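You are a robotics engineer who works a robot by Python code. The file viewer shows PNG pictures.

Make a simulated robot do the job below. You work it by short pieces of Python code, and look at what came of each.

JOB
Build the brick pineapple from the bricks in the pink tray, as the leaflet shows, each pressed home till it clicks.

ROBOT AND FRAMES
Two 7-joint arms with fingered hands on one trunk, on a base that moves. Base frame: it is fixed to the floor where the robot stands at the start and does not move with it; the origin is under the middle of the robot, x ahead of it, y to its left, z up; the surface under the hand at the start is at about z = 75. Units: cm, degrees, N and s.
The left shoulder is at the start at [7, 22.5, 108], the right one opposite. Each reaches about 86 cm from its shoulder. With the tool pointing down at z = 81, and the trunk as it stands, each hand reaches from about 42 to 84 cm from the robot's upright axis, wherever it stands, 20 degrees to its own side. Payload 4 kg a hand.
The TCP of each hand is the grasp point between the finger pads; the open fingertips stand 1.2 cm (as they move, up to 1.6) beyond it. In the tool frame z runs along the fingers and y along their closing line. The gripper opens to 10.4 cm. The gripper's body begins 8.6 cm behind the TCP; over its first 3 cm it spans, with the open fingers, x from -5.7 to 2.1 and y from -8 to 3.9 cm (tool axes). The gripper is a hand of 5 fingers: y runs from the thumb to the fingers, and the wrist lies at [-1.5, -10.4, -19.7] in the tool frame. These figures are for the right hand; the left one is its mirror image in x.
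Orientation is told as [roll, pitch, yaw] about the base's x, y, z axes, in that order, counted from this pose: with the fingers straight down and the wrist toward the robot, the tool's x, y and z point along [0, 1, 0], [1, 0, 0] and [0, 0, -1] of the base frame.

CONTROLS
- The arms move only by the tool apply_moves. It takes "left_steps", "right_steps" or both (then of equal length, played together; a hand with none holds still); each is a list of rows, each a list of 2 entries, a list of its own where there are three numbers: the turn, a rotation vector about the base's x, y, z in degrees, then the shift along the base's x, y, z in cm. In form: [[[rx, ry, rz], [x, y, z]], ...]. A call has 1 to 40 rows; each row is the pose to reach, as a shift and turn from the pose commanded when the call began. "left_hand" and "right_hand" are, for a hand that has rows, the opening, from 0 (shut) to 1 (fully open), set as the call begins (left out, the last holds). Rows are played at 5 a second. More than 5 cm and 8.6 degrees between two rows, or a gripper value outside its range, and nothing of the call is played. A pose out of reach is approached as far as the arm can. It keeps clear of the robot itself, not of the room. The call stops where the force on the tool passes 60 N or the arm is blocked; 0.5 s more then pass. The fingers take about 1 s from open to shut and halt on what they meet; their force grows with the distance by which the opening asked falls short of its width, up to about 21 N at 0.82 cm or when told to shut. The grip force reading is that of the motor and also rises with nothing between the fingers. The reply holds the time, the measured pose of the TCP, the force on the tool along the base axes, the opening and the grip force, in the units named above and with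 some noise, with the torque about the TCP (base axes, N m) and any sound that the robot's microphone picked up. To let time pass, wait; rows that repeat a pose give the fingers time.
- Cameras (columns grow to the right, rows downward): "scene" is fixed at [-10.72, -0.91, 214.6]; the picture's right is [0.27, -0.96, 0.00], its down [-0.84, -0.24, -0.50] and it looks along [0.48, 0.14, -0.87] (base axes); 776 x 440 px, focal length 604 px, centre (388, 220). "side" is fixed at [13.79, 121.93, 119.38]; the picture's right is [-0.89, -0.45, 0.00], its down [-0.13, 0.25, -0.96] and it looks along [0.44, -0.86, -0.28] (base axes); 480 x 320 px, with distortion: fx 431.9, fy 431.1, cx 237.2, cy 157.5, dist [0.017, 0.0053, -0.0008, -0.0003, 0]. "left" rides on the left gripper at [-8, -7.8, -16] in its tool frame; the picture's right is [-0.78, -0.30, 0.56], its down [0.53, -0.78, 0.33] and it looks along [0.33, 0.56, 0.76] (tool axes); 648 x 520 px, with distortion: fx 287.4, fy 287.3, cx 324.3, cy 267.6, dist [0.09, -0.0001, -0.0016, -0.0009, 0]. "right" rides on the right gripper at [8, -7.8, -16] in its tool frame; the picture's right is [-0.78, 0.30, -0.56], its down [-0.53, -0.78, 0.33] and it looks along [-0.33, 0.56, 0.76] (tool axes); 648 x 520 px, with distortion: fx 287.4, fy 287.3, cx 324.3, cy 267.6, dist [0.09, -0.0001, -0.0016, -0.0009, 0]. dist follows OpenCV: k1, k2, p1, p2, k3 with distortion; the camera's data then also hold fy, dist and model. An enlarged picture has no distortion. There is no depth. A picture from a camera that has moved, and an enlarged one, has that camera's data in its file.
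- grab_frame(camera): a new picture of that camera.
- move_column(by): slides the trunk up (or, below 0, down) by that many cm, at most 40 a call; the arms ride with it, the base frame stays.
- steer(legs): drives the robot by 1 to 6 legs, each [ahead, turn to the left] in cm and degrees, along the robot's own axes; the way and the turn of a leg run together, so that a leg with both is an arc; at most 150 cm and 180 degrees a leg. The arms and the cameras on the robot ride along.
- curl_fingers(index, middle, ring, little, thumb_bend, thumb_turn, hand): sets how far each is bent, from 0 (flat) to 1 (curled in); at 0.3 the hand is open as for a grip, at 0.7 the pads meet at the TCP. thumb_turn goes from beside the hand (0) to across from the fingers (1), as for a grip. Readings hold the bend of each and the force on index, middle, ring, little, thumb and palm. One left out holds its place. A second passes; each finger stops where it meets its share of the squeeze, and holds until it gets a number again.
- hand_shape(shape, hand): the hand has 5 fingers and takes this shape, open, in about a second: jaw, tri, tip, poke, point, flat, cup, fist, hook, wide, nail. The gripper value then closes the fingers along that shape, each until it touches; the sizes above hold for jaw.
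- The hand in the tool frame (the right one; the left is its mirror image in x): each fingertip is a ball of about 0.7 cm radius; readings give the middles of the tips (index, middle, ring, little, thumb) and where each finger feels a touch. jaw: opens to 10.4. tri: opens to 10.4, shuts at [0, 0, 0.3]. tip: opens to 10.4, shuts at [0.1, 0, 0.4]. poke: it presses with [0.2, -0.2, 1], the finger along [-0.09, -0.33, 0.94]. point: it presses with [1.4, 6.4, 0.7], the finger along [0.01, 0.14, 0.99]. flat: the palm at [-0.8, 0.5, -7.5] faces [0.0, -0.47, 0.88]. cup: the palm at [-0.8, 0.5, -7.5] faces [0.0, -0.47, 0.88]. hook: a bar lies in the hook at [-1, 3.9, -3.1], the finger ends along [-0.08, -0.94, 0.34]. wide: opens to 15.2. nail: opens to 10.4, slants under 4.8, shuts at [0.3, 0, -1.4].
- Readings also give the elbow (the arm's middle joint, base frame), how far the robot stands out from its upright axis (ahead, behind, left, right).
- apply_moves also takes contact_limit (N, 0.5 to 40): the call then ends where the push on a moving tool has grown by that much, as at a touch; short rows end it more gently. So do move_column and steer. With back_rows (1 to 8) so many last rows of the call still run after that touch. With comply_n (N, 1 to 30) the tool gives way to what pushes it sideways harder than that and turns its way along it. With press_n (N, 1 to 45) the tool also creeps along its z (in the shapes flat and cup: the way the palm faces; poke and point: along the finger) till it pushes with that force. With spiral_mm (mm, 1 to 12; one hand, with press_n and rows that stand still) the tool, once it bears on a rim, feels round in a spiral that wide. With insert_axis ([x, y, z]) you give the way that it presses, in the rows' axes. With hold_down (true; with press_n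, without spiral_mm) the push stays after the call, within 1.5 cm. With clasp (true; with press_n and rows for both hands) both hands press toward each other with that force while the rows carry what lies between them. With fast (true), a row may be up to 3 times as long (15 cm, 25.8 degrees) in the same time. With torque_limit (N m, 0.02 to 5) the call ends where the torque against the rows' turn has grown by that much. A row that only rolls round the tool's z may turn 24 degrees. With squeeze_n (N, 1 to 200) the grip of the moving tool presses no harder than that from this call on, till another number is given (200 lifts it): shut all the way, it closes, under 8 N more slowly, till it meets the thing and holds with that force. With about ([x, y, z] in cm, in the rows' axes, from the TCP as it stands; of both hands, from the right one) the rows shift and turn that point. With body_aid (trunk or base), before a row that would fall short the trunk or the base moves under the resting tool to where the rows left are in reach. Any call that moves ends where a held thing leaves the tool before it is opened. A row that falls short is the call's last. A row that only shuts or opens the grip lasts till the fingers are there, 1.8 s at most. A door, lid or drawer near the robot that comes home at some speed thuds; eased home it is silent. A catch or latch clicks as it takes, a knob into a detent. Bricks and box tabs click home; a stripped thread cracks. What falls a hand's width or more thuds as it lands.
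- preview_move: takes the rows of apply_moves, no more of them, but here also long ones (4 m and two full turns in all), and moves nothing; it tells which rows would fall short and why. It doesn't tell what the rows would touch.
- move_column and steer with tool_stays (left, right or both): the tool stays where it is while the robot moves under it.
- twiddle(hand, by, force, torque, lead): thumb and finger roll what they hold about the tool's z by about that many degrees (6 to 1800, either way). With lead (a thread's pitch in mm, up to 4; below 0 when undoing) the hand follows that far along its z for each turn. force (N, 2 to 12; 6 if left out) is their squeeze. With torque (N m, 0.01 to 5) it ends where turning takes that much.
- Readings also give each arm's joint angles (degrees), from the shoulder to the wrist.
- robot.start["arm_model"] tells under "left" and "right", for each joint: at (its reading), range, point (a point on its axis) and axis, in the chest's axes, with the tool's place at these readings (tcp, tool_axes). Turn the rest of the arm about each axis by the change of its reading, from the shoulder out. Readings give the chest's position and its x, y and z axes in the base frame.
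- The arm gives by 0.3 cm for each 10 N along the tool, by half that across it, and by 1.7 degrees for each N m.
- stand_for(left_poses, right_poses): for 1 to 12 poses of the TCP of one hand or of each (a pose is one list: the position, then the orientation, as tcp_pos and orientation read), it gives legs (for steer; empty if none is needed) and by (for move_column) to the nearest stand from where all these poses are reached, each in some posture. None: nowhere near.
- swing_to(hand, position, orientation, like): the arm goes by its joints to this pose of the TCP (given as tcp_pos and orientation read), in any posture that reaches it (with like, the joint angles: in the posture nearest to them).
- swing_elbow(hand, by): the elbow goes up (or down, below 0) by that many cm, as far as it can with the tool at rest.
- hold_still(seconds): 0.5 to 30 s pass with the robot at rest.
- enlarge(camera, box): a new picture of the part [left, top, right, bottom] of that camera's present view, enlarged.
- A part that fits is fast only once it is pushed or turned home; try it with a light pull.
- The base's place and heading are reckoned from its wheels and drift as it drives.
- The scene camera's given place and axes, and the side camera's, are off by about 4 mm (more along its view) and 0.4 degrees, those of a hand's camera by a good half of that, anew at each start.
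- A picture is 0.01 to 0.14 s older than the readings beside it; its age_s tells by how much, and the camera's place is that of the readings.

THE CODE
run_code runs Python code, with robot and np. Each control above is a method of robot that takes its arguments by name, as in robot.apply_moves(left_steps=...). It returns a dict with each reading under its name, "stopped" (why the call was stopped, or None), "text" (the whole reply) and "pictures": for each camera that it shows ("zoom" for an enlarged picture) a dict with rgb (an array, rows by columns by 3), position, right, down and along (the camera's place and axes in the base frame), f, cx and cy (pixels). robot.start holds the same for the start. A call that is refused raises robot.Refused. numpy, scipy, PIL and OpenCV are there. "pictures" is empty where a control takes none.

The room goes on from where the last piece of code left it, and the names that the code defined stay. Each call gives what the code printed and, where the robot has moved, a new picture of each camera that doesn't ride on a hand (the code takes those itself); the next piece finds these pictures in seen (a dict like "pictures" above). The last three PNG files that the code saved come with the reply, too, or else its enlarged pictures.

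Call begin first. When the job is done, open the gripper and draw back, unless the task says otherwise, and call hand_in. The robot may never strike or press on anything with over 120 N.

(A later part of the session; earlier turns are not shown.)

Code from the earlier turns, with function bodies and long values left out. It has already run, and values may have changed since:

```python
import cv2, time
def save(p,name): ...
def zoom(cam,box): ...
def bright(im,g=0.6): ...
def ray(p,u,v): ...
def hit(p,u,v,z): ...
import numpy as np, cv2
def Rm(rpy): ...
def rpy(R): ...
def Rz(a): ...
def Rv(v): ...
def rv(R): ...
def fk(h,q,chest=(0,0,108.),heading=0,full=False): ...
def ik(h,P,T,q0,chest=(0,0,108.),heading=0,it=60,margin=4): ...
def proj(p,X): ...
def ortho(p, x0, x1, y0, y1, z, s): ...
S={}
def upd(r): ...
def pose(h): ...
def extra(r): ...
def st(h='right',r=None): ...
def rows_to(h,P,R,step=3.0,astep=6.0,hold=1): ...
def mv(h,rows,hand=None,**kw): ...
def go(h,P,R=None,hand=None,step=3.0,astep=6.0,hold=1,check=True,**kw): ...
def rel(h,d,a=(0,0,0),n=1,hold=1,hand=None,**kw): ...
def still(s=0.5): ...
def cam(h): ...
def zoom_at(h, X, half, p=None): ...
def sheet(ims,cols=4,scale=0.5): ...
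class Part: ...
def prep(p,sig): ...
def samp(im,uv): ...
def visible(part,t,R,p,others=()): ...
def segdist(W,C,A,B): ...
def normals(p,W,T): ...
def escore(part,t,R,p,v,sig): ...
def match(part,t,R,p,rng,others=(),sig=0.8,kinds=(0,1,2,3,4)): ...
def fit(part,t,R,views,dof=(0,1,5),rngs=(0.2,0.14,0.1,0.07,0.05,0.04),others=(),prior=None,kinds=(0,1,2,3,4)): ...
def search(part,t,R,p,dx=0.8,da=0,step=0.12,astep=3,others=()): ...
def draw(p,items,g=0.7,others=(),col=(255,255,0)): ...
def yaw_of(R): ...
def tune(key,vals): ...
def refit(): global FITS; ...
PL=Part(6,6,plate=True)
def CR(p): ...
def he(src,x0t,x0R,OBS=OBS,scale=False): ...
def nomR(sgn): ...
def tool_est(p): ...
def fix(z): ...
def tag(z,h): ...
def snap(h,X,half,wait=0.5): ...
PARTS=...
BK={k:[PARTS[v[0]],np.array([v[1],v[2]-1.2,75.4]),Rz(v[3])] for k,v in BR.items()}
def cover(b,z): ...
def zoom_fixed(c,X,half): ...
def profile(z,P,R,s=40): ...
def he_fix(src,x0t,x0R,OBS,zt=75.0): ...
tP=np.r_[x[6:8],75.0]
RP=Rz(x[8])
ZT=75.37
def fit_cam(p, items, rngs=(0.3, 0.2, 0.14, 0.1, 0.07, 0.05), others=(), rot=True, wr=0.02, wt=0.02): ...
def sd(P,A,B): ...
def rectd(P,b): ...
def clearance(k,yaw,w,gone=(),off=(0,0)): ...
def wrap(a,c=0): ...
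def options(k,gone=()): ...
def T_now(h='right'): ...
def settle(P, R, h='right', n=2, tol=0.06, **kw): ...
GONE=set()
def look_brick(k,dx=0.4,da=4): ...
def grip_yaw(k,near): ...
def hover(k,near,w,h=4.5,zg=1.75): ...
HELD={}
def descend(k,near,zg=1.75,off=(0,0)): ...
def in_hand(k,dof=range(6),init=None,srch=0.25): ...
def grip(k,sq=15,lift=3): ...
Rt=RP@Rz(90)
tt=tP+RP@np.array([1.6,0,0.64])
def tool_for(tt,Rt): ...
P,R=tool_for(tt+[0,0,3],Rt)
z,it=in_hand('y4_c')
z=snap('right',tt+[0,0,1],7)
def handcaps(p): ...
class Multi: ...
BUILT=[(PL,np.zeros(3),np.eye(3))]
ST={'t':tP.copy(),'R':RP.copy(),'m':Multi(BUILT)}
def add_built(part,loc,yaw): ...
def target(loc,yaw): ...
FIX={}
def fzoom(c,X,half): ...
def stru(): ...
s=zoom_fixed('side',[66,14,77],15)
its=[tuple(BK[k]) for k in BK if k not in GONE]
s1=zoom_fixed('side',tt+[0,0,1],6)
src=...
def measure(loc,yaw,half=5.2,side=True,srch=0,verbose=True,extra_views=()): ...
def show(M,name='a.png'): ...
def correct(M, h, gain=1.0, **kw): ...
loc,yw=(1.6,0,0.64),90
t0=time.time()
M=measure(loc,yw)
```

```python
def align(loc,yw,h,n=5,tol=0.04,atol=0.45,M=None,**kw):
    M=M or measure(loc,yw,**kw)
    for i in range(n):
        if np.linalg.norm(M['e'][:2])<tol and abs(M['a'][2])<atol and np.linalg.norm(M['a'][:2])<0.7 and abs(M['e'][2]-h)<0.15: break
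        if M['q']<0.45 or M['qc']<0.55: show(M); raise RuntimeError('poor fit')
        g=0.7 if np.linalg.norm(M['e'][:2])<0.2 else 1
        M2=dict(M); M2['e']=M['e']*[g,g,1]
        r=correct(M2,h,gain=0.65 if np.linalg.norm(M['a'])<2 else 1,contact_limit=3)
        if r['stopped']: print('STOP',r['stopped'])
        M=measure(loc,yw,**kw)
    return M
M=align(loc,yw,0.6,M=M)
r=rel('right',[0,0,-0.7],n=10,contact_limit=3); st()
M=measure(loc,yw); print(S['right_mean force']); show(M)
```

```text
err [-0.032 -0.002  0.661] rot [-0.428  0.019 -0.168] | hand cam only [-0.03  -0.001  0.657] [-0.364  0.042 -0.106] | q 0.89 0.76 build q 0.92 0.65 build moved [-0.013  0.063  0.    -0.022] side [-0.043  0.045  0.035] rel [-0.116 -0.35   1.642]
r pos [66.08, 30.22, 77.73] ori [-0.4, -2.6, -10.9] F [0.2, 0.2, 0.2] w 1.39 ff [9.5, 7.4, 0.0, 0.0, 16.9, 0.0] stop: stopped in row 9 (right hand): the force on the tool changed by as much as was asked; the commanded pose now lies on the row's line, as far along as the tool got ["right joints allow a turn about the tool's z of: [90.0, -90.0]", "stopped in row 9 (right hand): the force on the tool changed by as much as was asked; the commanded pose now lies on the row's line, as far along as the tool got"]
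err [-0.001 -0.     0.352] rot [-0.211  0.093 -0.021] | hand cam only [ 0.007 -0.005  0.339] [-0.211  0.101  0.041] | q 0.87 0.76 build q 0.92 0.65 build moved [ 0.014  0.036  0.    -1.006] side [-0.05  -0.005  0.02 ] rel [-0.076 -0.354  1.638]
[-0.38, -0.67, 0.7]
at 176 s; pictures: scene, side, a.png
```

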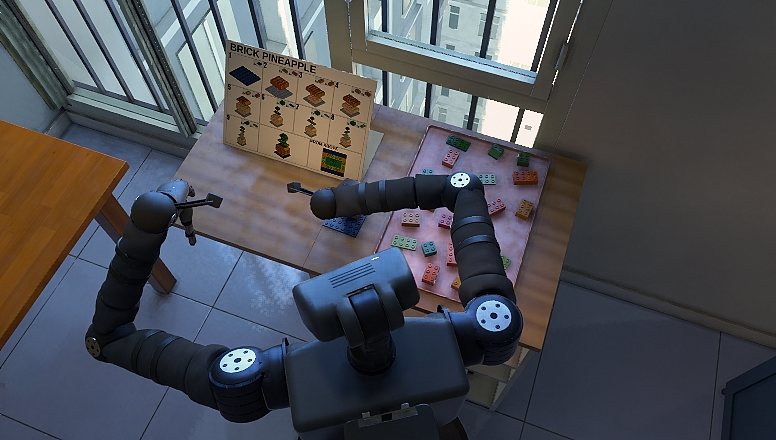

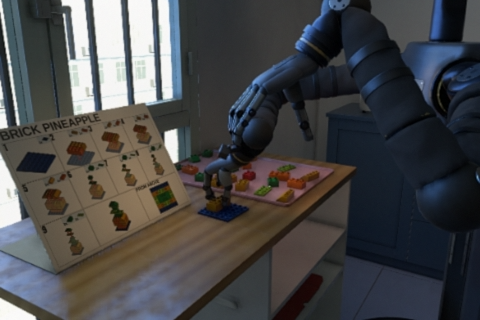

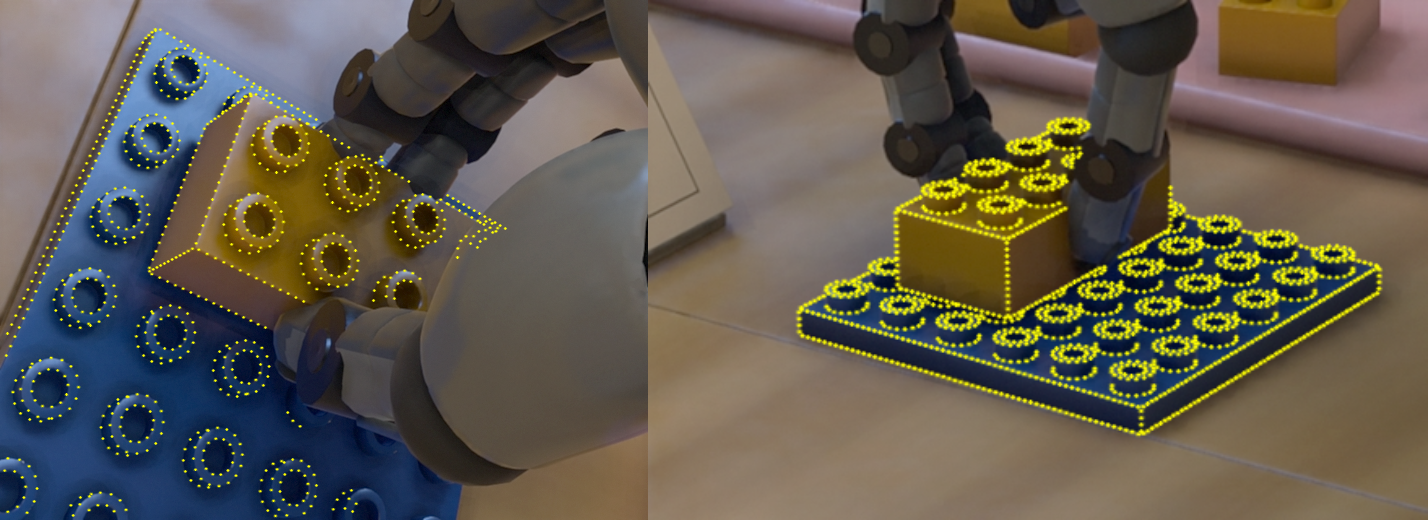

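```python
ST['t'],ST['R']=M['ts'],M['Rs']
Z=[[0,0,0],[0,0,0]]
def press(n,rows=10,**kw):
    r=mv('right',[Z]*rows,press_n=n,insert_axis=[0,0,-1],**kw)
    print('press',n,'z',S['right_tcp_pos'],'F',S['right_contact_force'],S.get('right_mean force'),'w',S['right_width'],[e for e in extra(r) if 'joints allow' not in e])
    return r
for n in (8,14):
    r=press(n)
    if 'click' in r['text']: break
M=measure(loc,yw); print(S['right_mean force']); show(M)
```

```text
press 8 z [66.04, 30.44, 77.53] F [-1.2, -0.4, 7.3] [-0.59, -1.07, 6.7] w 1.4 []
press 14 z [66.08, 30.44, 77.54] F [-2.2, -1.2, 12.6] [-1.4, -0.95, 12.79] w 1.43 []
err [0.    0.004 0.313] rot [-0.303  0.138  0.016] | hand cam only [ 0.007 -0.002  0.304] [-0.343  0.105  0.056] | q 0.89 0.74 build q 0.92 0.64 build moved [-0.057  0.062  0.    -0.09 ] side [-0.034  0.016  0.017] rel [-0.125 -0.381  1.536]
[-1.14, -0.94, 13.6]
at 181 s; pictures: scene, side, a.png
```

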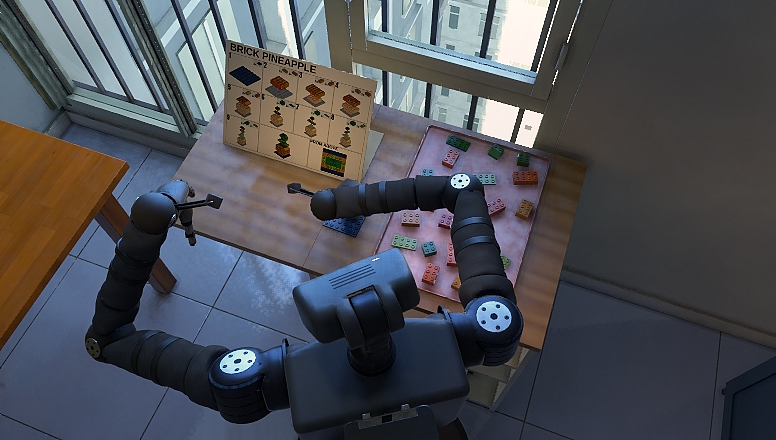

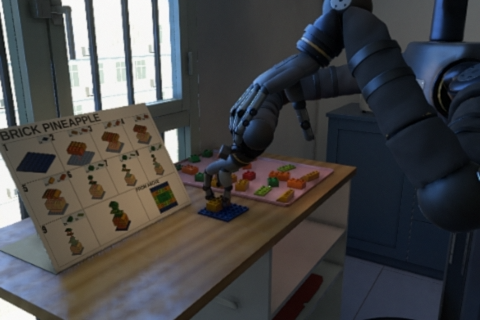

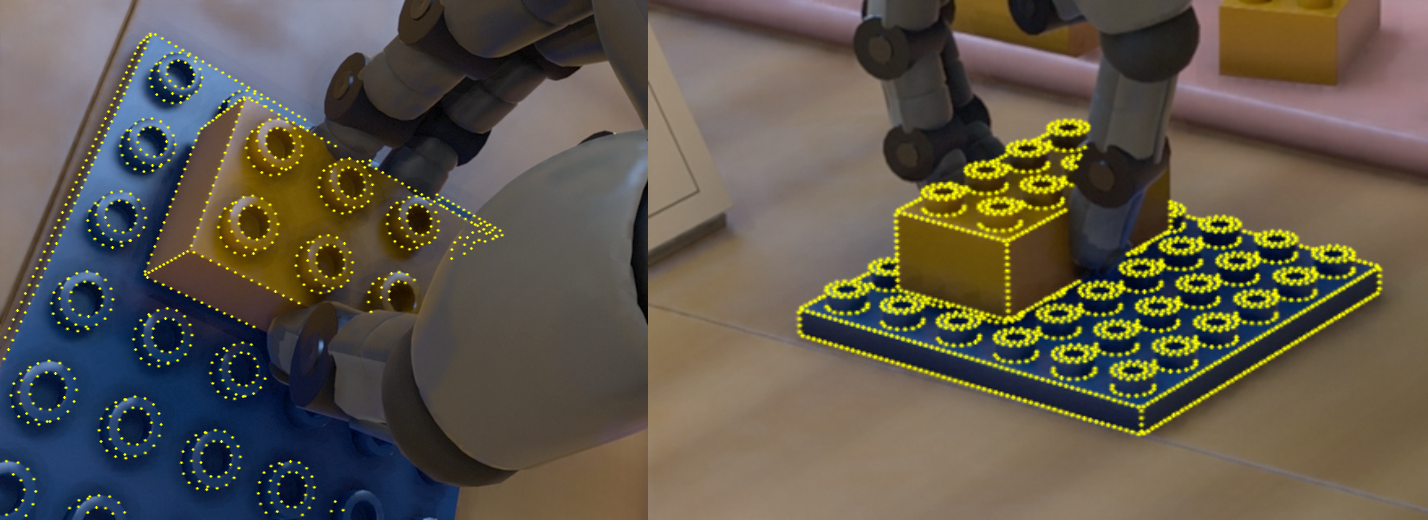

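```python
for n in (20,26):
    r=press(n,squeeze_n=200,hand=0) 
    if 'click' in r['text']: break
M=measure(loc,yw); print(S['right_mean force'],S['right_finger forces'],S.get('right_touch')); show(M)
```

```text
press 20 z [66.21, 30.45, 77.23] F [-1.0, -1.4, 18.9] [-1.46, -1.75, 18.62] w 1.47 []
press 26 z [66.12, 30.37, 77.1] F [-2.2, -2.3, 26.8] [-1.39, -2.45, 24.34] w 1.47 ['heard: click']
err [ 0.005 -0.009  0.023] rot [-0.565  0.035  0.114] | hand cam only [ 0.023  0.064 -0.041] [ 1.257 -0.174  0.477] | q 0.62 0.72 build q 0.92 0.65 build moved [-0.04   0.05   0.    -0.006] side [-0.05   0.014  0.023] rel [-0.213 -0.332  1.431]
[-2.01, -3.21, 25.92] [13.9, 15.4, 0.0, 0.0, 43.4, 0.1] [[0.94, 1.32, 0.45], [-0.89, 1.45, 0.44], None, None, [-0.28, -2.0, 0.53]]
at 186 s; pictures: scene, side, a.png
```

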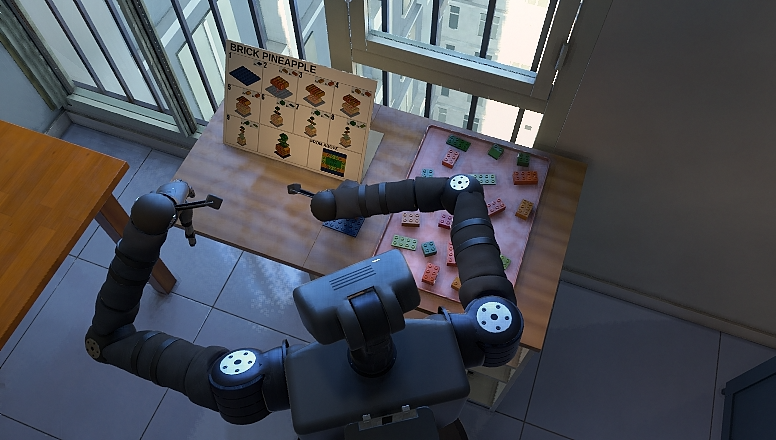

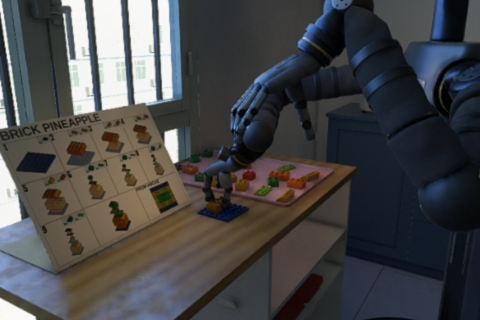

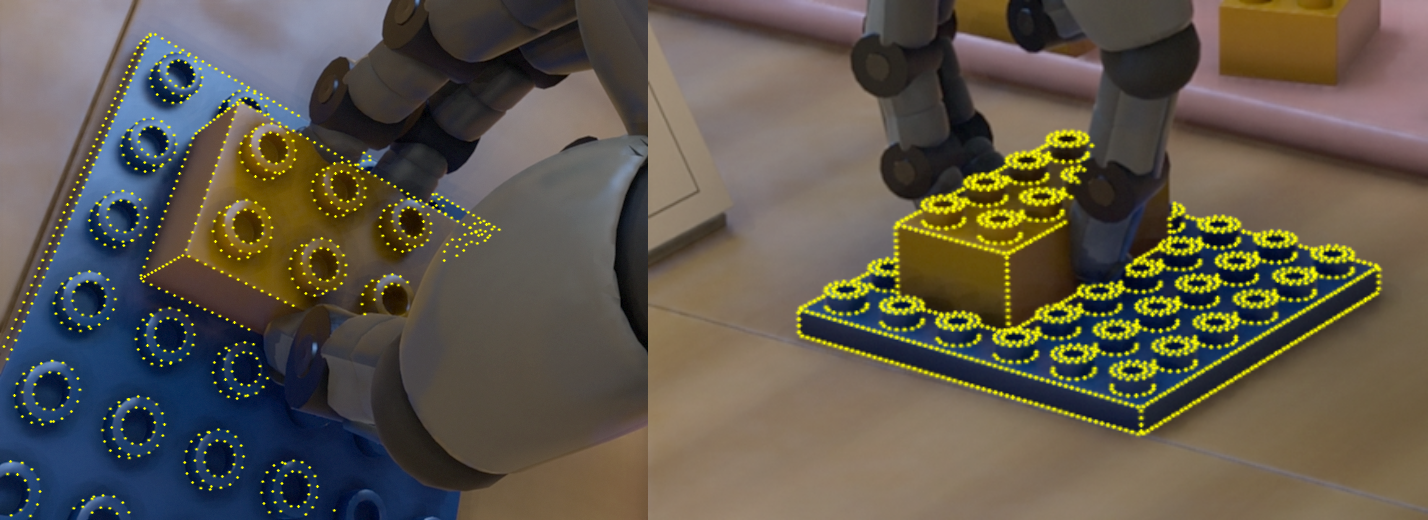

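```python
src='''
Z=[[0,0,0],[0,0,0]]
def release(w,up=4):
    F=still(0.5)['right_mean force'][2]
    if F>5: rel('right',[0,0,(F-3)*0.03],n=2,hold=1)
    rel('right',[0,0,0.15],n=3,hold=2,hand=w/10.4,squeeze_n=200); st()
    rel('right',[0,0,up],n=5)
def check(half=6.5,name='a.png',last=1):
    c=ST['t']+[0,0,BUILT[-1][1][2]*0.7+0.5]
    z=snap('right',c,half); z['caps']=handcaps(z)
    t,R,q=fit(*stru(),[z],rngs=(0.25,0.2,0.14,0.1,0.07,0.05,0.04)); print('build',t,round(yaw_of(R),2),'moved',t-ST['t'],round(yaw_of(R)-yaw_of(ST['R']),2),'q',round(q,2))
    if q>0.55: ST['t'],ST['R']=t,R
    fit_cam(z,[stru()],rngs=(0.07,0.05,0.04),wr=0.3,wt=0.3)
    s=fzoom('side',c,max(6,half)); s['caps']=z['caps']; xs,qs=fit_cam(s,[stru()],rngs=(0.2,0.14,0.1,0.07,0.05),wr=0.6,wt=0.06)
    for part,l,Rl in BUILT[-last:]:
        t0=ST['t']+ST['R']@l; R0_=ST['R']@Rl
        oth=[(Multi([b for b in BUILT if b[1] is not l]),ST['t'],ST['R'])]
        t,R,q=fit(part,t0,R0_,[z,s],dof=range(6),rngs=(0.2,0.14,0.1,0.07,0.05),others=oth); print('  part at',l,'off',ST['R'].T@(t-t0),rv(R@R0_.T),'q',round(q,2))
    save(np.hstack([draw(z,[stru()]),cv2.resize(bright(s['rgb'],0.7),(780,520),interpolation=cv2.INTER_CUBIC)]),name)
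    return z,s
'''
open('lib10.py','w').write(src); exec(src)
release(3.8); add_built(PARTS['4'],loc,yw)
rel('right',[0,-3,2],n=2); z,s=check()
```

```text
r pos [66.41, 30.21, 77.13] ori [0.3, -3.3, -11.1] F [6.2, -2.9, 13.6] w 4.07 ff [0.0, 0.0, 0.1, 0.0, 36.8, 0.0] stop: None ["right joints allow a turn about the tool's z of: [90.0, -90.0]"]
build [64.307 30.491 75.   ] -7.49 moved [ 0.027 -0.008  0.   ] 0.29 q 0.14
  part at [1.6  0.   0.64] off [ 0.005  0.017 -0.134] [ 1.289  1.269 -0.23 ] q 0.16
at 193 s; pictures: scene, side, a.png
```

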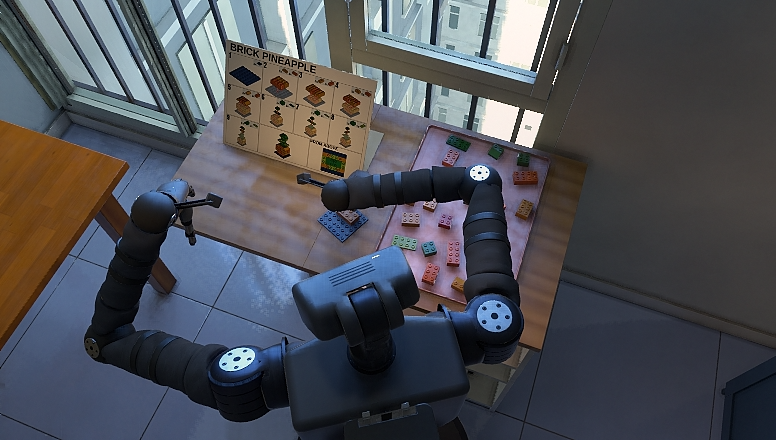

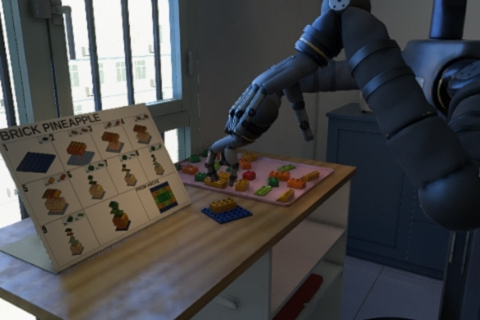

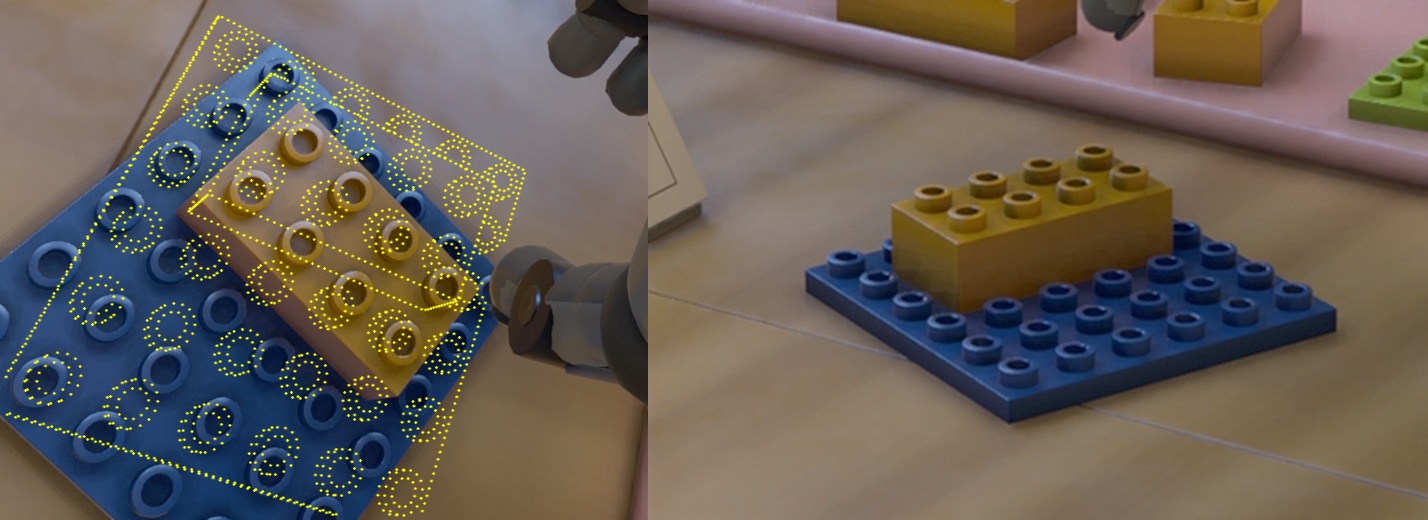

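```python
def refind(dx=2.0,da=30,half=8):
    c=ST['t']+[0,0,BUILT[-1][1][2]*0.5+0.5]
    z=snap('right',c,half); z['caps']=handcaps(z)
    t,R=search(*stru(),z,dx=dx,da=da,step=0.12,astep=2)
    t,R,q=fit(ST['m'],t,R,[z],rngs=(0.2,0.14,0.1,0.07,0.05,0.04)); print('build',t,yaw_of(R),q)
    if q>0.6: ST['t'],ST['R']=t,R
    return z
ST['R']=Rz(-27); z=refind(2.0,12); z,s=check()
```

```text
build [63.092 31.148 75.   ] -28.99737657986807 0.8102279728897104
build [63.085 31.122 75.   ] -29.02 moved [-0.007 -0.026  0.   ] -0.02 q 0.81
  part at [1.6  0.   0.64] off [ 0.003 -0.007  0.007] [-0.239  0.049  0.034] q 0.76
at 194 s; pictures: scene, side, a.png
```

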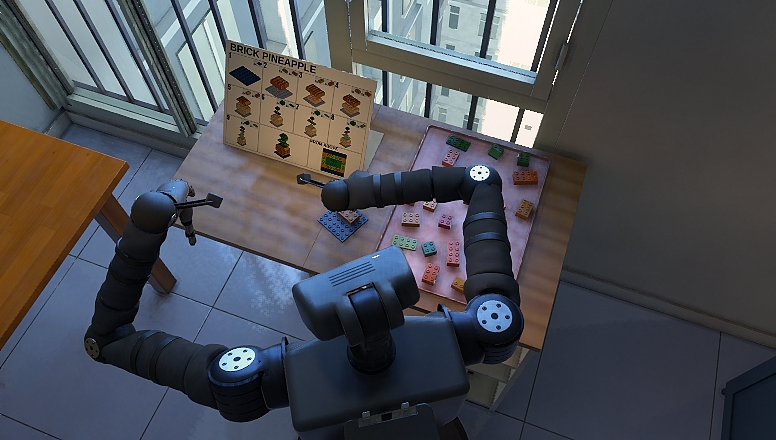

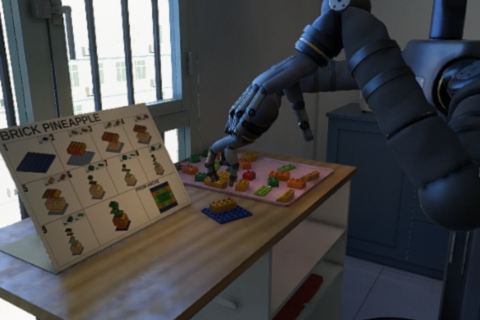

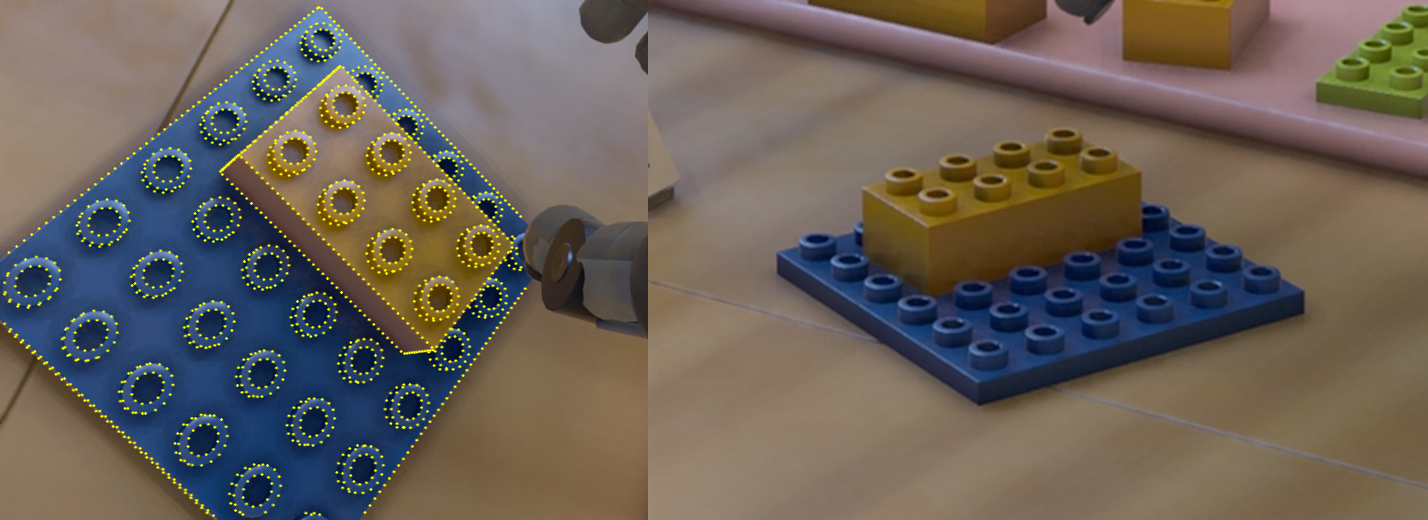

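```python
tb,Rb=target((1.6,0,0.64),90); y=yaw_of(ST['R'])+90
go('right',[tb[0],tb[1]-1,84],30,hand=7.2/10.4); go('right',[tb[0],tb[1],83],y); go('right',[tb[0],tb[1],80.5],y)
print(settle([tb[0],tb[1],79.8],Rm([0,0,y]))[0])
p,r=T_now(); rr=rel('right',np.array([tb[0],tb[1],tb[2]+2.0])-p,n=6,hold=2,contact_limit=3); print(rr['stopped'],T_now()[0]-tb)
rel('right',[0,0,0],hand=0,hold=2,squeeze_n=10); still(); st(); print(S['right_fingertips'],S.get('right_touch'),S['right_mean force'])
rel('right',[0,0,0.5],n=3); still(); st()
s=fzoom('side',tb,6); z=snap('right',tb,6); save(np.hstack([bright(z['rgb']),cv2.resize(bright(s['rgb'],0.7),(780,520))]),'a.png')
```

```text
[64.538 30.21  79.909]
None [-0.019  0.103  1.995]
r pos [64.45, 30.38, 77.58] ori [0.0, 0.0, 61.3] F [0.8, -0.5, 0.5] w 5.83 ff [5.5, 4.6, 0.0, 0.0, 10.2, 0.0] stop: None []
[[0.91, 3.39, 0.43], [-0.93, 3.52, 0.42], [-2.51, -0.57, -6.37], [-3.65, -0.73, -6.89], [0.01, -3.91, 0.36]] [[0.9, 2.99, 0.35], [-0.83, 3.06, 0.44], None, None, [0.06, -3.35, 0.28]] [-0.44, 0.17, -0.07]
r pos [64.55, 30.46, 78.04] ori [0.0, 0.0, 61.3] F [-0.7, -0.5, -0.8] w 5.83 ff [5.6, 4.6, 0.0, 0.0, 10.3, 0.1] stop: None []
at 205 s; pictures: scene, side, a.png
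```

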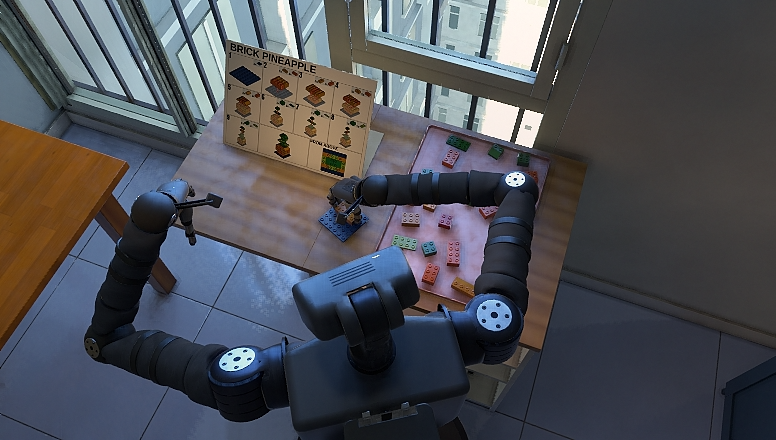

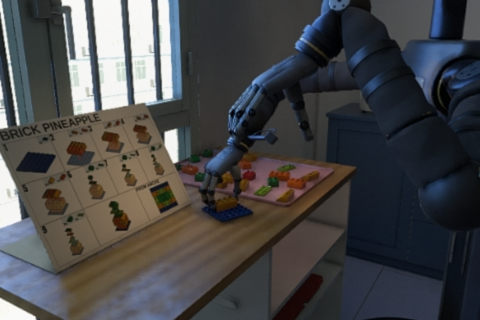

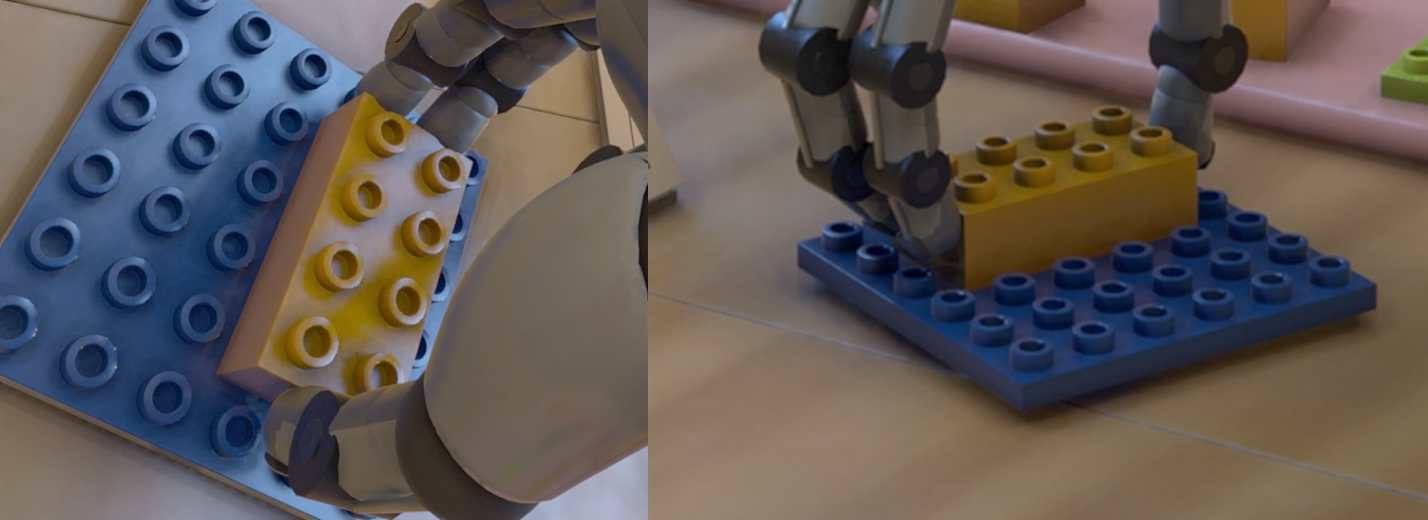

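```python
src='''
def unload(lim=1.5):
    for i in range(6):
        F=still(0.5)['right_mean force'][2]
        if F<lim: break
        rel('right',[0,0,max(0.06,(F-0.5)*0.032)],n=2,hold=1)
    return S['right_mean force']
def release(w,up=4):
    print('unloaded',unload())
    rel('right',[0,0,0],n=1,hold=4,hand=w/10.4); st()
    r=rel('right',[0,0,1.5],n=5,contact_limit=3)
    if r['stopped']: st(); raise RuntimeError('caught on the way up')
    rel('right',[0,0,up-1.5],n=3)
'''
open('lib11.py','w').write(src); exec(src)
c=ST['t']-T_now()[0]; c[2]=0
rel('right',[0.3,-0.7,0],[0,0,23],n=10,about=[float(v) for v in c])
r=rel('right',[0,0,-0.8],n=8,contact_limit=2); st()
release(7.3); ST['t']=ST['t']+[0.3,-0.7,0]; ST['R']=Rz(-6)
rel('right',[2,-1,1],n=2); z=refind(0.8,6); z,s=check()
```

```text
r pos [64.89, 30.25, 77.63] ori [0.1, -0.2, 84.0] F [0.8, 0.1, 0.7] w 5.83 ff [5.2, 4.6, 0.0, 0.0, 9.8, 0.0] stop: stopped in row 7 (right hand): the force on the tool changed by as much as was asked; the commanded pose now lies on the row's line, as far along as the tool got ["right joints allow a turn about the tool's z of: [180.0, -130.0]", "stopped in row 7 (right hand): the force on the tool changed by as much as was asked; the commanded pose now lies on the row's line, as far along as the tool got"]
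unloaded [0.07, -0.3, 0.59]
r pos [64.89, 30.26, 77.61] ori [0.1, -0.1, 84.0] F [0.3, -0.4, 0.4] w 7.52 ff [0.1, 0.0, 0.0, 0.1, 0.1, 0.1] stop: None ["right joints allow a turn about the tool's z of: [180.0, -130.0]"]
build [63.3   30.204 75.   ] -5.795086229742112 0.8664101154480484
build [63.317 30.202 75.   ] -5.78 moved [ 0.017 -0.002  0.   ] 0.01 q 0.9
  part at [1.6  0.   0.64] off [-0.002 -0.002  0.004] [-0.077  0.034  0.01 ] q 0.79
at 217 s; pictures: scene, side, a.png
```

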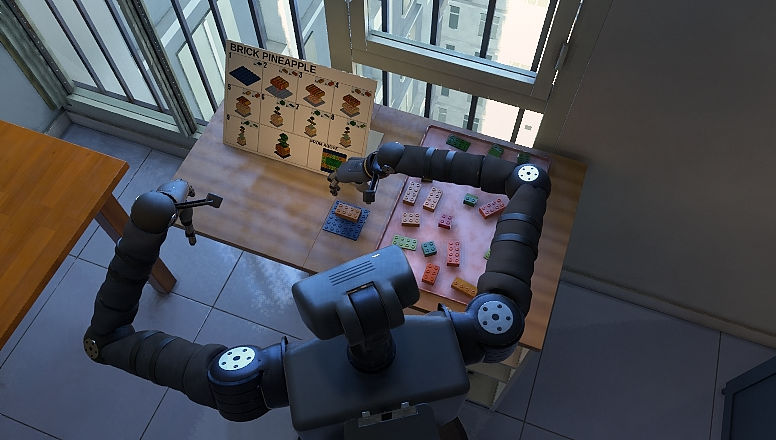

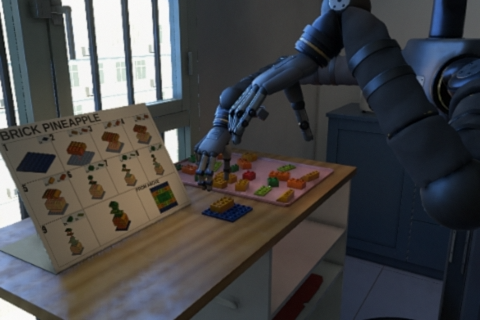

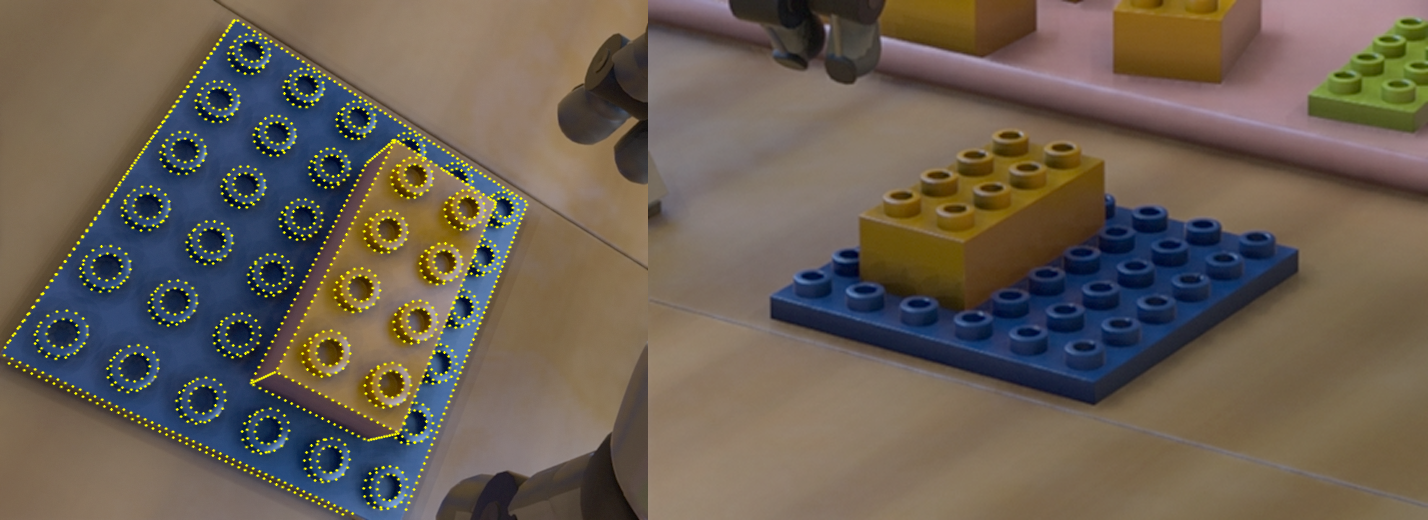

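```python
src='''
def travel(P,R,zs,hand=None):
    p,r=pose('right'); R=Rm([0,0,R]) if np.ndim(R)==0 else R
    if p[2]<zs-0.3: go('right',[p[0],p[1],zs],r)
    go('right',[P[0],P[1],max(zs,P[2])],R,hand=hand)
def safe_z(): return max(84,ST['t'][2]+max(b[1][2]+b[0].H for b in BUILT)+5.5)
def hover(k,near,w,h=4.5,zg=2.0):
    t=BK[k][1]; y=grip_yaw(k,near)
    travel([t[0],t[1],84],y,safe_z(),hand=w/10.4); go('right',[t[0],t[1],ZT+zg+h],y)
    print('q',S['right_joint angles'],'elbow',S['right_elbow'])
    return look_brick(k)
def look_brick(k,dx=0.4,da=4):
    b=BK[k]; z=snap('right',b[1]+[0,0,1],max(b[0].a+1.2,3.6)); z['caps']=handcaps(z)
    oth=[tuple(v) for kk,v in BK.items() if kk!=k and kk not in GONE and np.linalg.norm(v[1]-b[1])<9]
    t,R=search(b[0],b[1],b[2],z,dx=dx,da=da,step=0.05,astep=1,others=oth)
    t,R,q=fit(b[0],t,R,[z],others=oth,rngs=(0.14,0.1,0.07,0.05,0.04))
    print(k,'seen',t,round(yaw_of(R),2),'q',round(q,2),'moved',t-b[1])
    if q<0.5: save(draw(z,[(b[0],t,R)]),'a.png'); raise RuntimeError('brick not where expected')
    b[1],b[2]=t,R
    return z
def pick(k,near,w,zg=2.0,off=(0,0),sq=15):
    z0=hover(k,near,w,zg=zg); descend(k,near,zg,off); z,it=grip(k,sq)
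    save(np.hstack([draw(z0,[tuple(BK[k])]),draw(z,[it])]),'a.png')
def carry(loc,yw,tyaw,h=3.0):
    # yw: one of the equal turns of the part is chosen so that the tool's yaw is near tyaw
    tt,Rt=target(loc,yw); P,R=tool_for(tt+[0,0,h],Rt); print('tool',P,rpy(R))
    assert abs(wrap(rpy(R)[2]-tyaw))<25 and np.abs(rpy(R)[:2]).max()<15
    travel(P,R,max(safe_z(),P[2]+1)); go('right',P,R,step=1.5); print('q',S['right_joint angles'],S['right_elbow'])
def pick_yw(yw,tyaw,sym=180):
    best=None
    for a in np.arange(0,360,sym):
        tt,Rt=target((0,0,0),yw+a); d=abs(wrap(rpy(tool_for(tt,Rt)[1])[2]-tyaw))
        if best is None or d<best[0]: best=(d,yw+a)
    return best[1]
'''
open('lib12.py','w').write(src); exec(src)
pick('o4_b',-46,7.3,off=(0.15,0))
```

```text
q [86.7, 65.7, -100.6, 111.4, 52.1, -97.8, 121.8] elbow [57.29, -28.36, 108.49]
o4_b seen [76.106 -6.495 75.37 ] -46.33 q 0.88 moved [-0.044  0.071  0.   ]
at [ 0.114 -0.013  0.036] [ 0.106 -0.006  0.067]
expected [-0.227 -0.089  2.035]
r pos [76.27, -6.46, 77.43] ori [0.2, -0.1, -46.3] F [0.3, -1.0, 0.7] w 5.77 ff [0.0, 0.1, 0.0, 0.0, 0.1, 0.0] stop: None []
[[0.87, 3.01, 0.3], [-0.87, 3.35, 0.38], [-2.48, -0.74, -5.61], [-3.58, -0.89, -6.15], [0.02, -4.16, 0.32]] 0.1
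r pos [76.26, -6.35, 80.39] ori [0.2, 0.0, -46.3] F [0.7, 1.7, 0.2] w 4.26 ff [0.0, 0.0, 0.0, 0.0, 0.0, 0.0] stop: None []
in hand [-0.303 -0.443  2.108] world tilt/yaw [ -0.064   1.694 -46.572] q 0.2
at 232 s; pictures: scene, side, a.png
```

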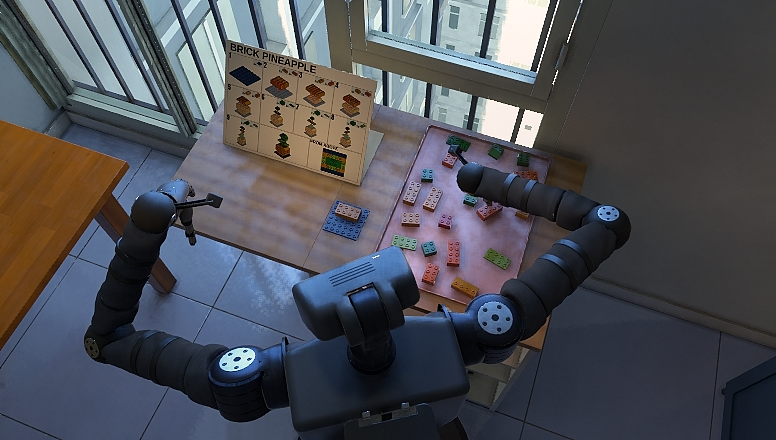

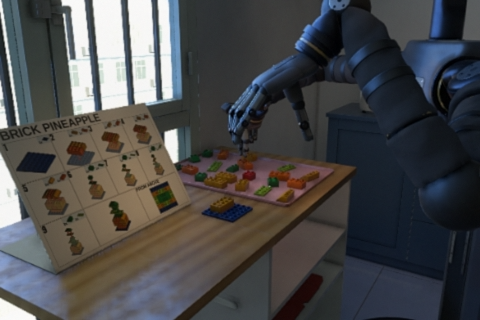

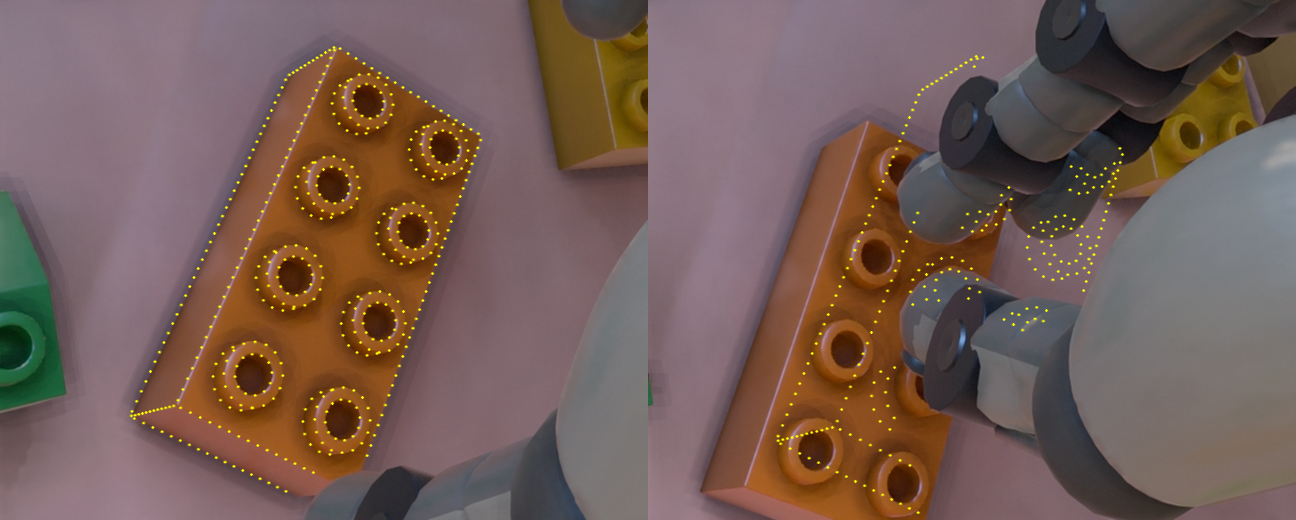

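```python
src='''
def close(sq):
    rel('right',[0,0,0],hand=0,hold=2,squeeze_n=sq)
    for i in range(8):
        still(0.5); print('  w',S['right_width'],'gf',S['right_gripper_force'],S['right_finger forces'],[S['right_fingertips'][j] for j in(0,1,4)],S['right_mean force'])
        if S['right_gripper_force']>0.8*min(sq,20) and i>0: return
    raise RuntimeError('no grip force')
def grip(k,sq=15,lift=3):
    P,R=T_now(); HELD['rel']=(R.T@(BK[k][1]-P),R.T@BK[k][2]); print('expected',HELD['rel'][0])
    close(sq); print(S.get('right_touch'))
    rel('right',[0,0,lift],n=4); still(); st(); GONE.add(k)
    return in_hand(k,srch=0.45)
'''
open('lib13.py','w').write(src); exec(src)
GONE.discard('o4_b')
rel('right',[0,0,1.5],n=2,hold=4,hand=7.3/10.4)
z=look_brick('o4_b',dx=0.7,da=8)
descend('o4_b',-46,2.0,(0.15,0)); print(S['right_fingertips'])
z,it=grip('o4_b'); save(draw(z,[it]),'a.png')
```

```text
o4_b seen [75.496 -5.929 75.37 ] -41.32 q 0.96 moved [-0.61   0.566  0.   ]
at [-0.041  0.017 -0.011] [ 0.134 -0.05  -0.083]
[[0.95, 4.38, 0.39], [-0.83, 4.37, 0.4], [-2.53, -0.73, -5.46], [-3.61, -0.81, -6.2], [-0.01, -4.54, 0.33]]
expected [-0.14   0.041  1.989]
  w 5.5 gf 1.9 [0.0, 0.1, 0.0, 0.1, 0.0, 0.0] [[0.87, 2.65, 0.42], [-0.92, 3.09, 0.4], [-0.24, -4.31, 0.27]] [1.03, -1.35, 4.25]
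  w 5.17 gf 15.0 [6.6, 3.4, 0.0, 0.0, 10.5, 0.0] [[0.94, 2.74, 0.55], [-0.92, 2.85, 0.29], [0.02, -4.02, 0.33]] [0.75, -0.5, 2.73]
[[0.89, 2.56, 0.51], [-0.91, 2.64, 0.26], None, None, [-0.06, -3.79, 0.27]]
r pos [75.61, -5.79, 80.45] ori [0.2, 0.1, -41.5] F [0.0, 0.0, 0.5] w 4.78 ff [9.2, 6.2, 0.0, 0.0, 15.5, 0.0] stop: None []
in hand [-0.096 -0.675  2.121] world tilt/yaw [ -0.441   0.765 -38.391] q 0.93
at 242 s; pictures: scene, side, a.png
```

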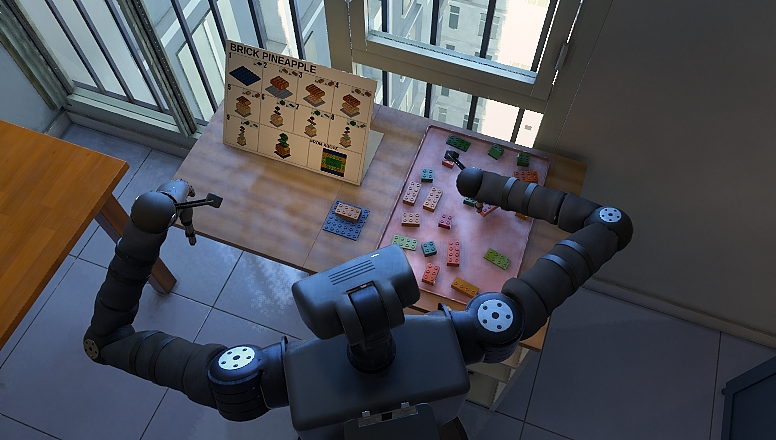

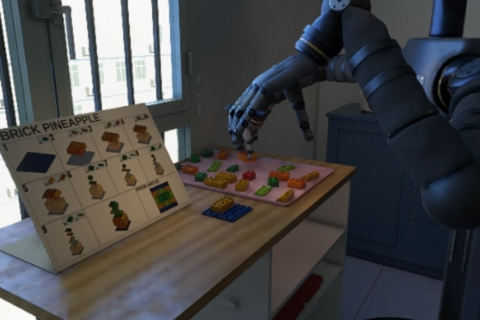

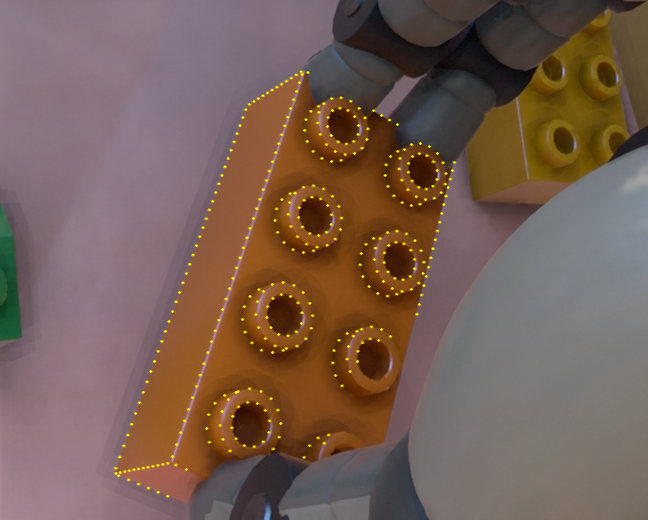

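```python
src='''
def approach(loc,yw,tyaw,off=(0,0),sym=180,h0=3.0,half=5.6):
    yw=pick_yw(yw,tyaw,sym); lo=np.array(loc)+[off[0],off[1],0]; HELD['loc'],HELD['yw']=loc,yw
    carry(lo,yw,tyaw,h0)
    M=measure(lo,yw,half=half,srch=0.25)
    if np.abs(M['dS'][:2]).max()>0.12 or abs(M['dS'][3])>0.4: ST['t'],ST['R']=M['ts'],M['Rs']; M=measure(lo,yw,half=half)
    if any(off):
        M=align(lo,yw,h0-0.3,M=M,tol=0.12,atol=1.2,half=half)
    elif M['q']<0.45 or M['qc']<0.55: show(M); raise RuntimeError('poor fit')
    r=correct(M,0.8,contact_limit=3)
    if r['stopped']: st(); M=measure(loc,yw,half=half); show(M); raise RuntimeError('touched early')
    M=align(loc,yw,0.65,half=half); show(M)
    return M
def touch(M,half=5.6):
    loc,yw=HELD['loc'],HELD['yw']
    r=rel('right',[0,0,-(M['e'][2]+0.1)],n=10,contact_limit=3); print('stopped' if r['stopped'] else 'not stopped',[e for e in extra(r) if 'heard' in e])
    M=measure(loc,yw,half=half); print(S['right_mean force']); show(M); ST['t'],ST['R']=M['ts'],M['Rs']
    return M
def press(n,rows=10,**kw):
    r=mv('right',[Z]*rows,press_n=n,insert_axis=[0,0,-1],**kw)
    print('press',n,'z',S['right_tcp_pos'],'F',S['right_contact_force'],S.get('right_mean force'),'w',S['right_width'],[e for e in extra(r) if 'joints allow' not in e])
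    return r
def home(forces=(12,20,25,29),half=5.6):
    ck=False
    for n in forces:
        r=press(n,rows=8,squeeze_n=200,hand=0)
        if 'click' in r['text']: ck=True; break
    M=measure(HELD['loc'],HELD['yw'],half=half,srch=0.2); show(M); print('click',ck)
    return M,ck
'''
open('lib14.py','w').write(src); exec(src)
M=approach((-1.6,0,0.64),90,84,off=(-0.25,0))
M=touch(M)
```

```text
tool [61.503 31.039 80.771] [ 0.633 -0.758 81.238]
q [90.4, 31.1, -105.4, 100.7, 72.6, -39.5, 25.1] [63.51, -9.41, 108.34]
err [0.031 0.026 2.944] rot [-0.151  0.774 -0.455] | hand cam only [0.032 0.037 2.928] [ 0.035  0.863 -0.376] | q 0.91 0.73 build q 0.91 0.60 build moved [-0.029  0.052  0.     0.06 ] side [ 0.003 -0.012  0.016] rel [-0.06  -0.717  2.097]
err [-0.06   0.022  2.726] rot [-0.018  0.337  0.011] | hand cam only [-0.052  0.038  2.7  ] [0.152 0.41  0.099] | q 0.93 0.75 build q 0.88 0.60 build moved [-0.022  0.062  0.    -0.01 ] side [-0.004  0.002  0.022] rel [-0.06  -0.713  2.1  ]
err [-0.135 -0.018  0.807] rot [ 0.198 -0.797  0.309] | hand cam only [-0.145 -0.019  0.821] [ 0.328 -0.671  0.362] | q 0.90 0.77 build q 0.89 0.56 build moved [-0.006  0.036  0.    -0.085] side [-0.021  0.031  0.031] rel [-0.137 -0.701  2.103]
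err [-0.031 -0.073  0.659] rot [ 0.062 -0.265  0.322] | hand cam only [-0.038 -0.076  0.667] [ 0.08  -0.16   0.373] | q 0.91 0.79 build q 0.89 0.56 build moved [ 0.026 -0.03   0.    -0.063] side [ 0.011 -0.03  -0.   ] rel [-0.133 -0.702  2.1  ]
err [0.014 0.018 0.627] rot [ 0.048 -0.181 -0.154] | hand cam only [0.008 0.019 0.633] [ 0.161 -0.081 -0.092] | q 0.91 0.78 build q 0.88 0.56 build moved [-0.004  0.058  0.    -0.046] side [-0.003 -0.001  0.013] rel [-0.133 -0.701  2.104]
stopped []
err [-0.003 -0.004  0.343] rot [-0.038 -0.483 -0.076] | hand cam only [-0.007 -0.005  0.346] [-0.01  -0.365 -0.011] | q 0.91 0.78 build q 0.87 0.54 build moved [-0.082  0.016  0.    -0.108] side [ 0.048 -0.064  0.   ] rel [-0.138 -0.732  2.085]
[0.47, -0.42, 1.03]
at 258 s; pictures: scene, side, a.png
```

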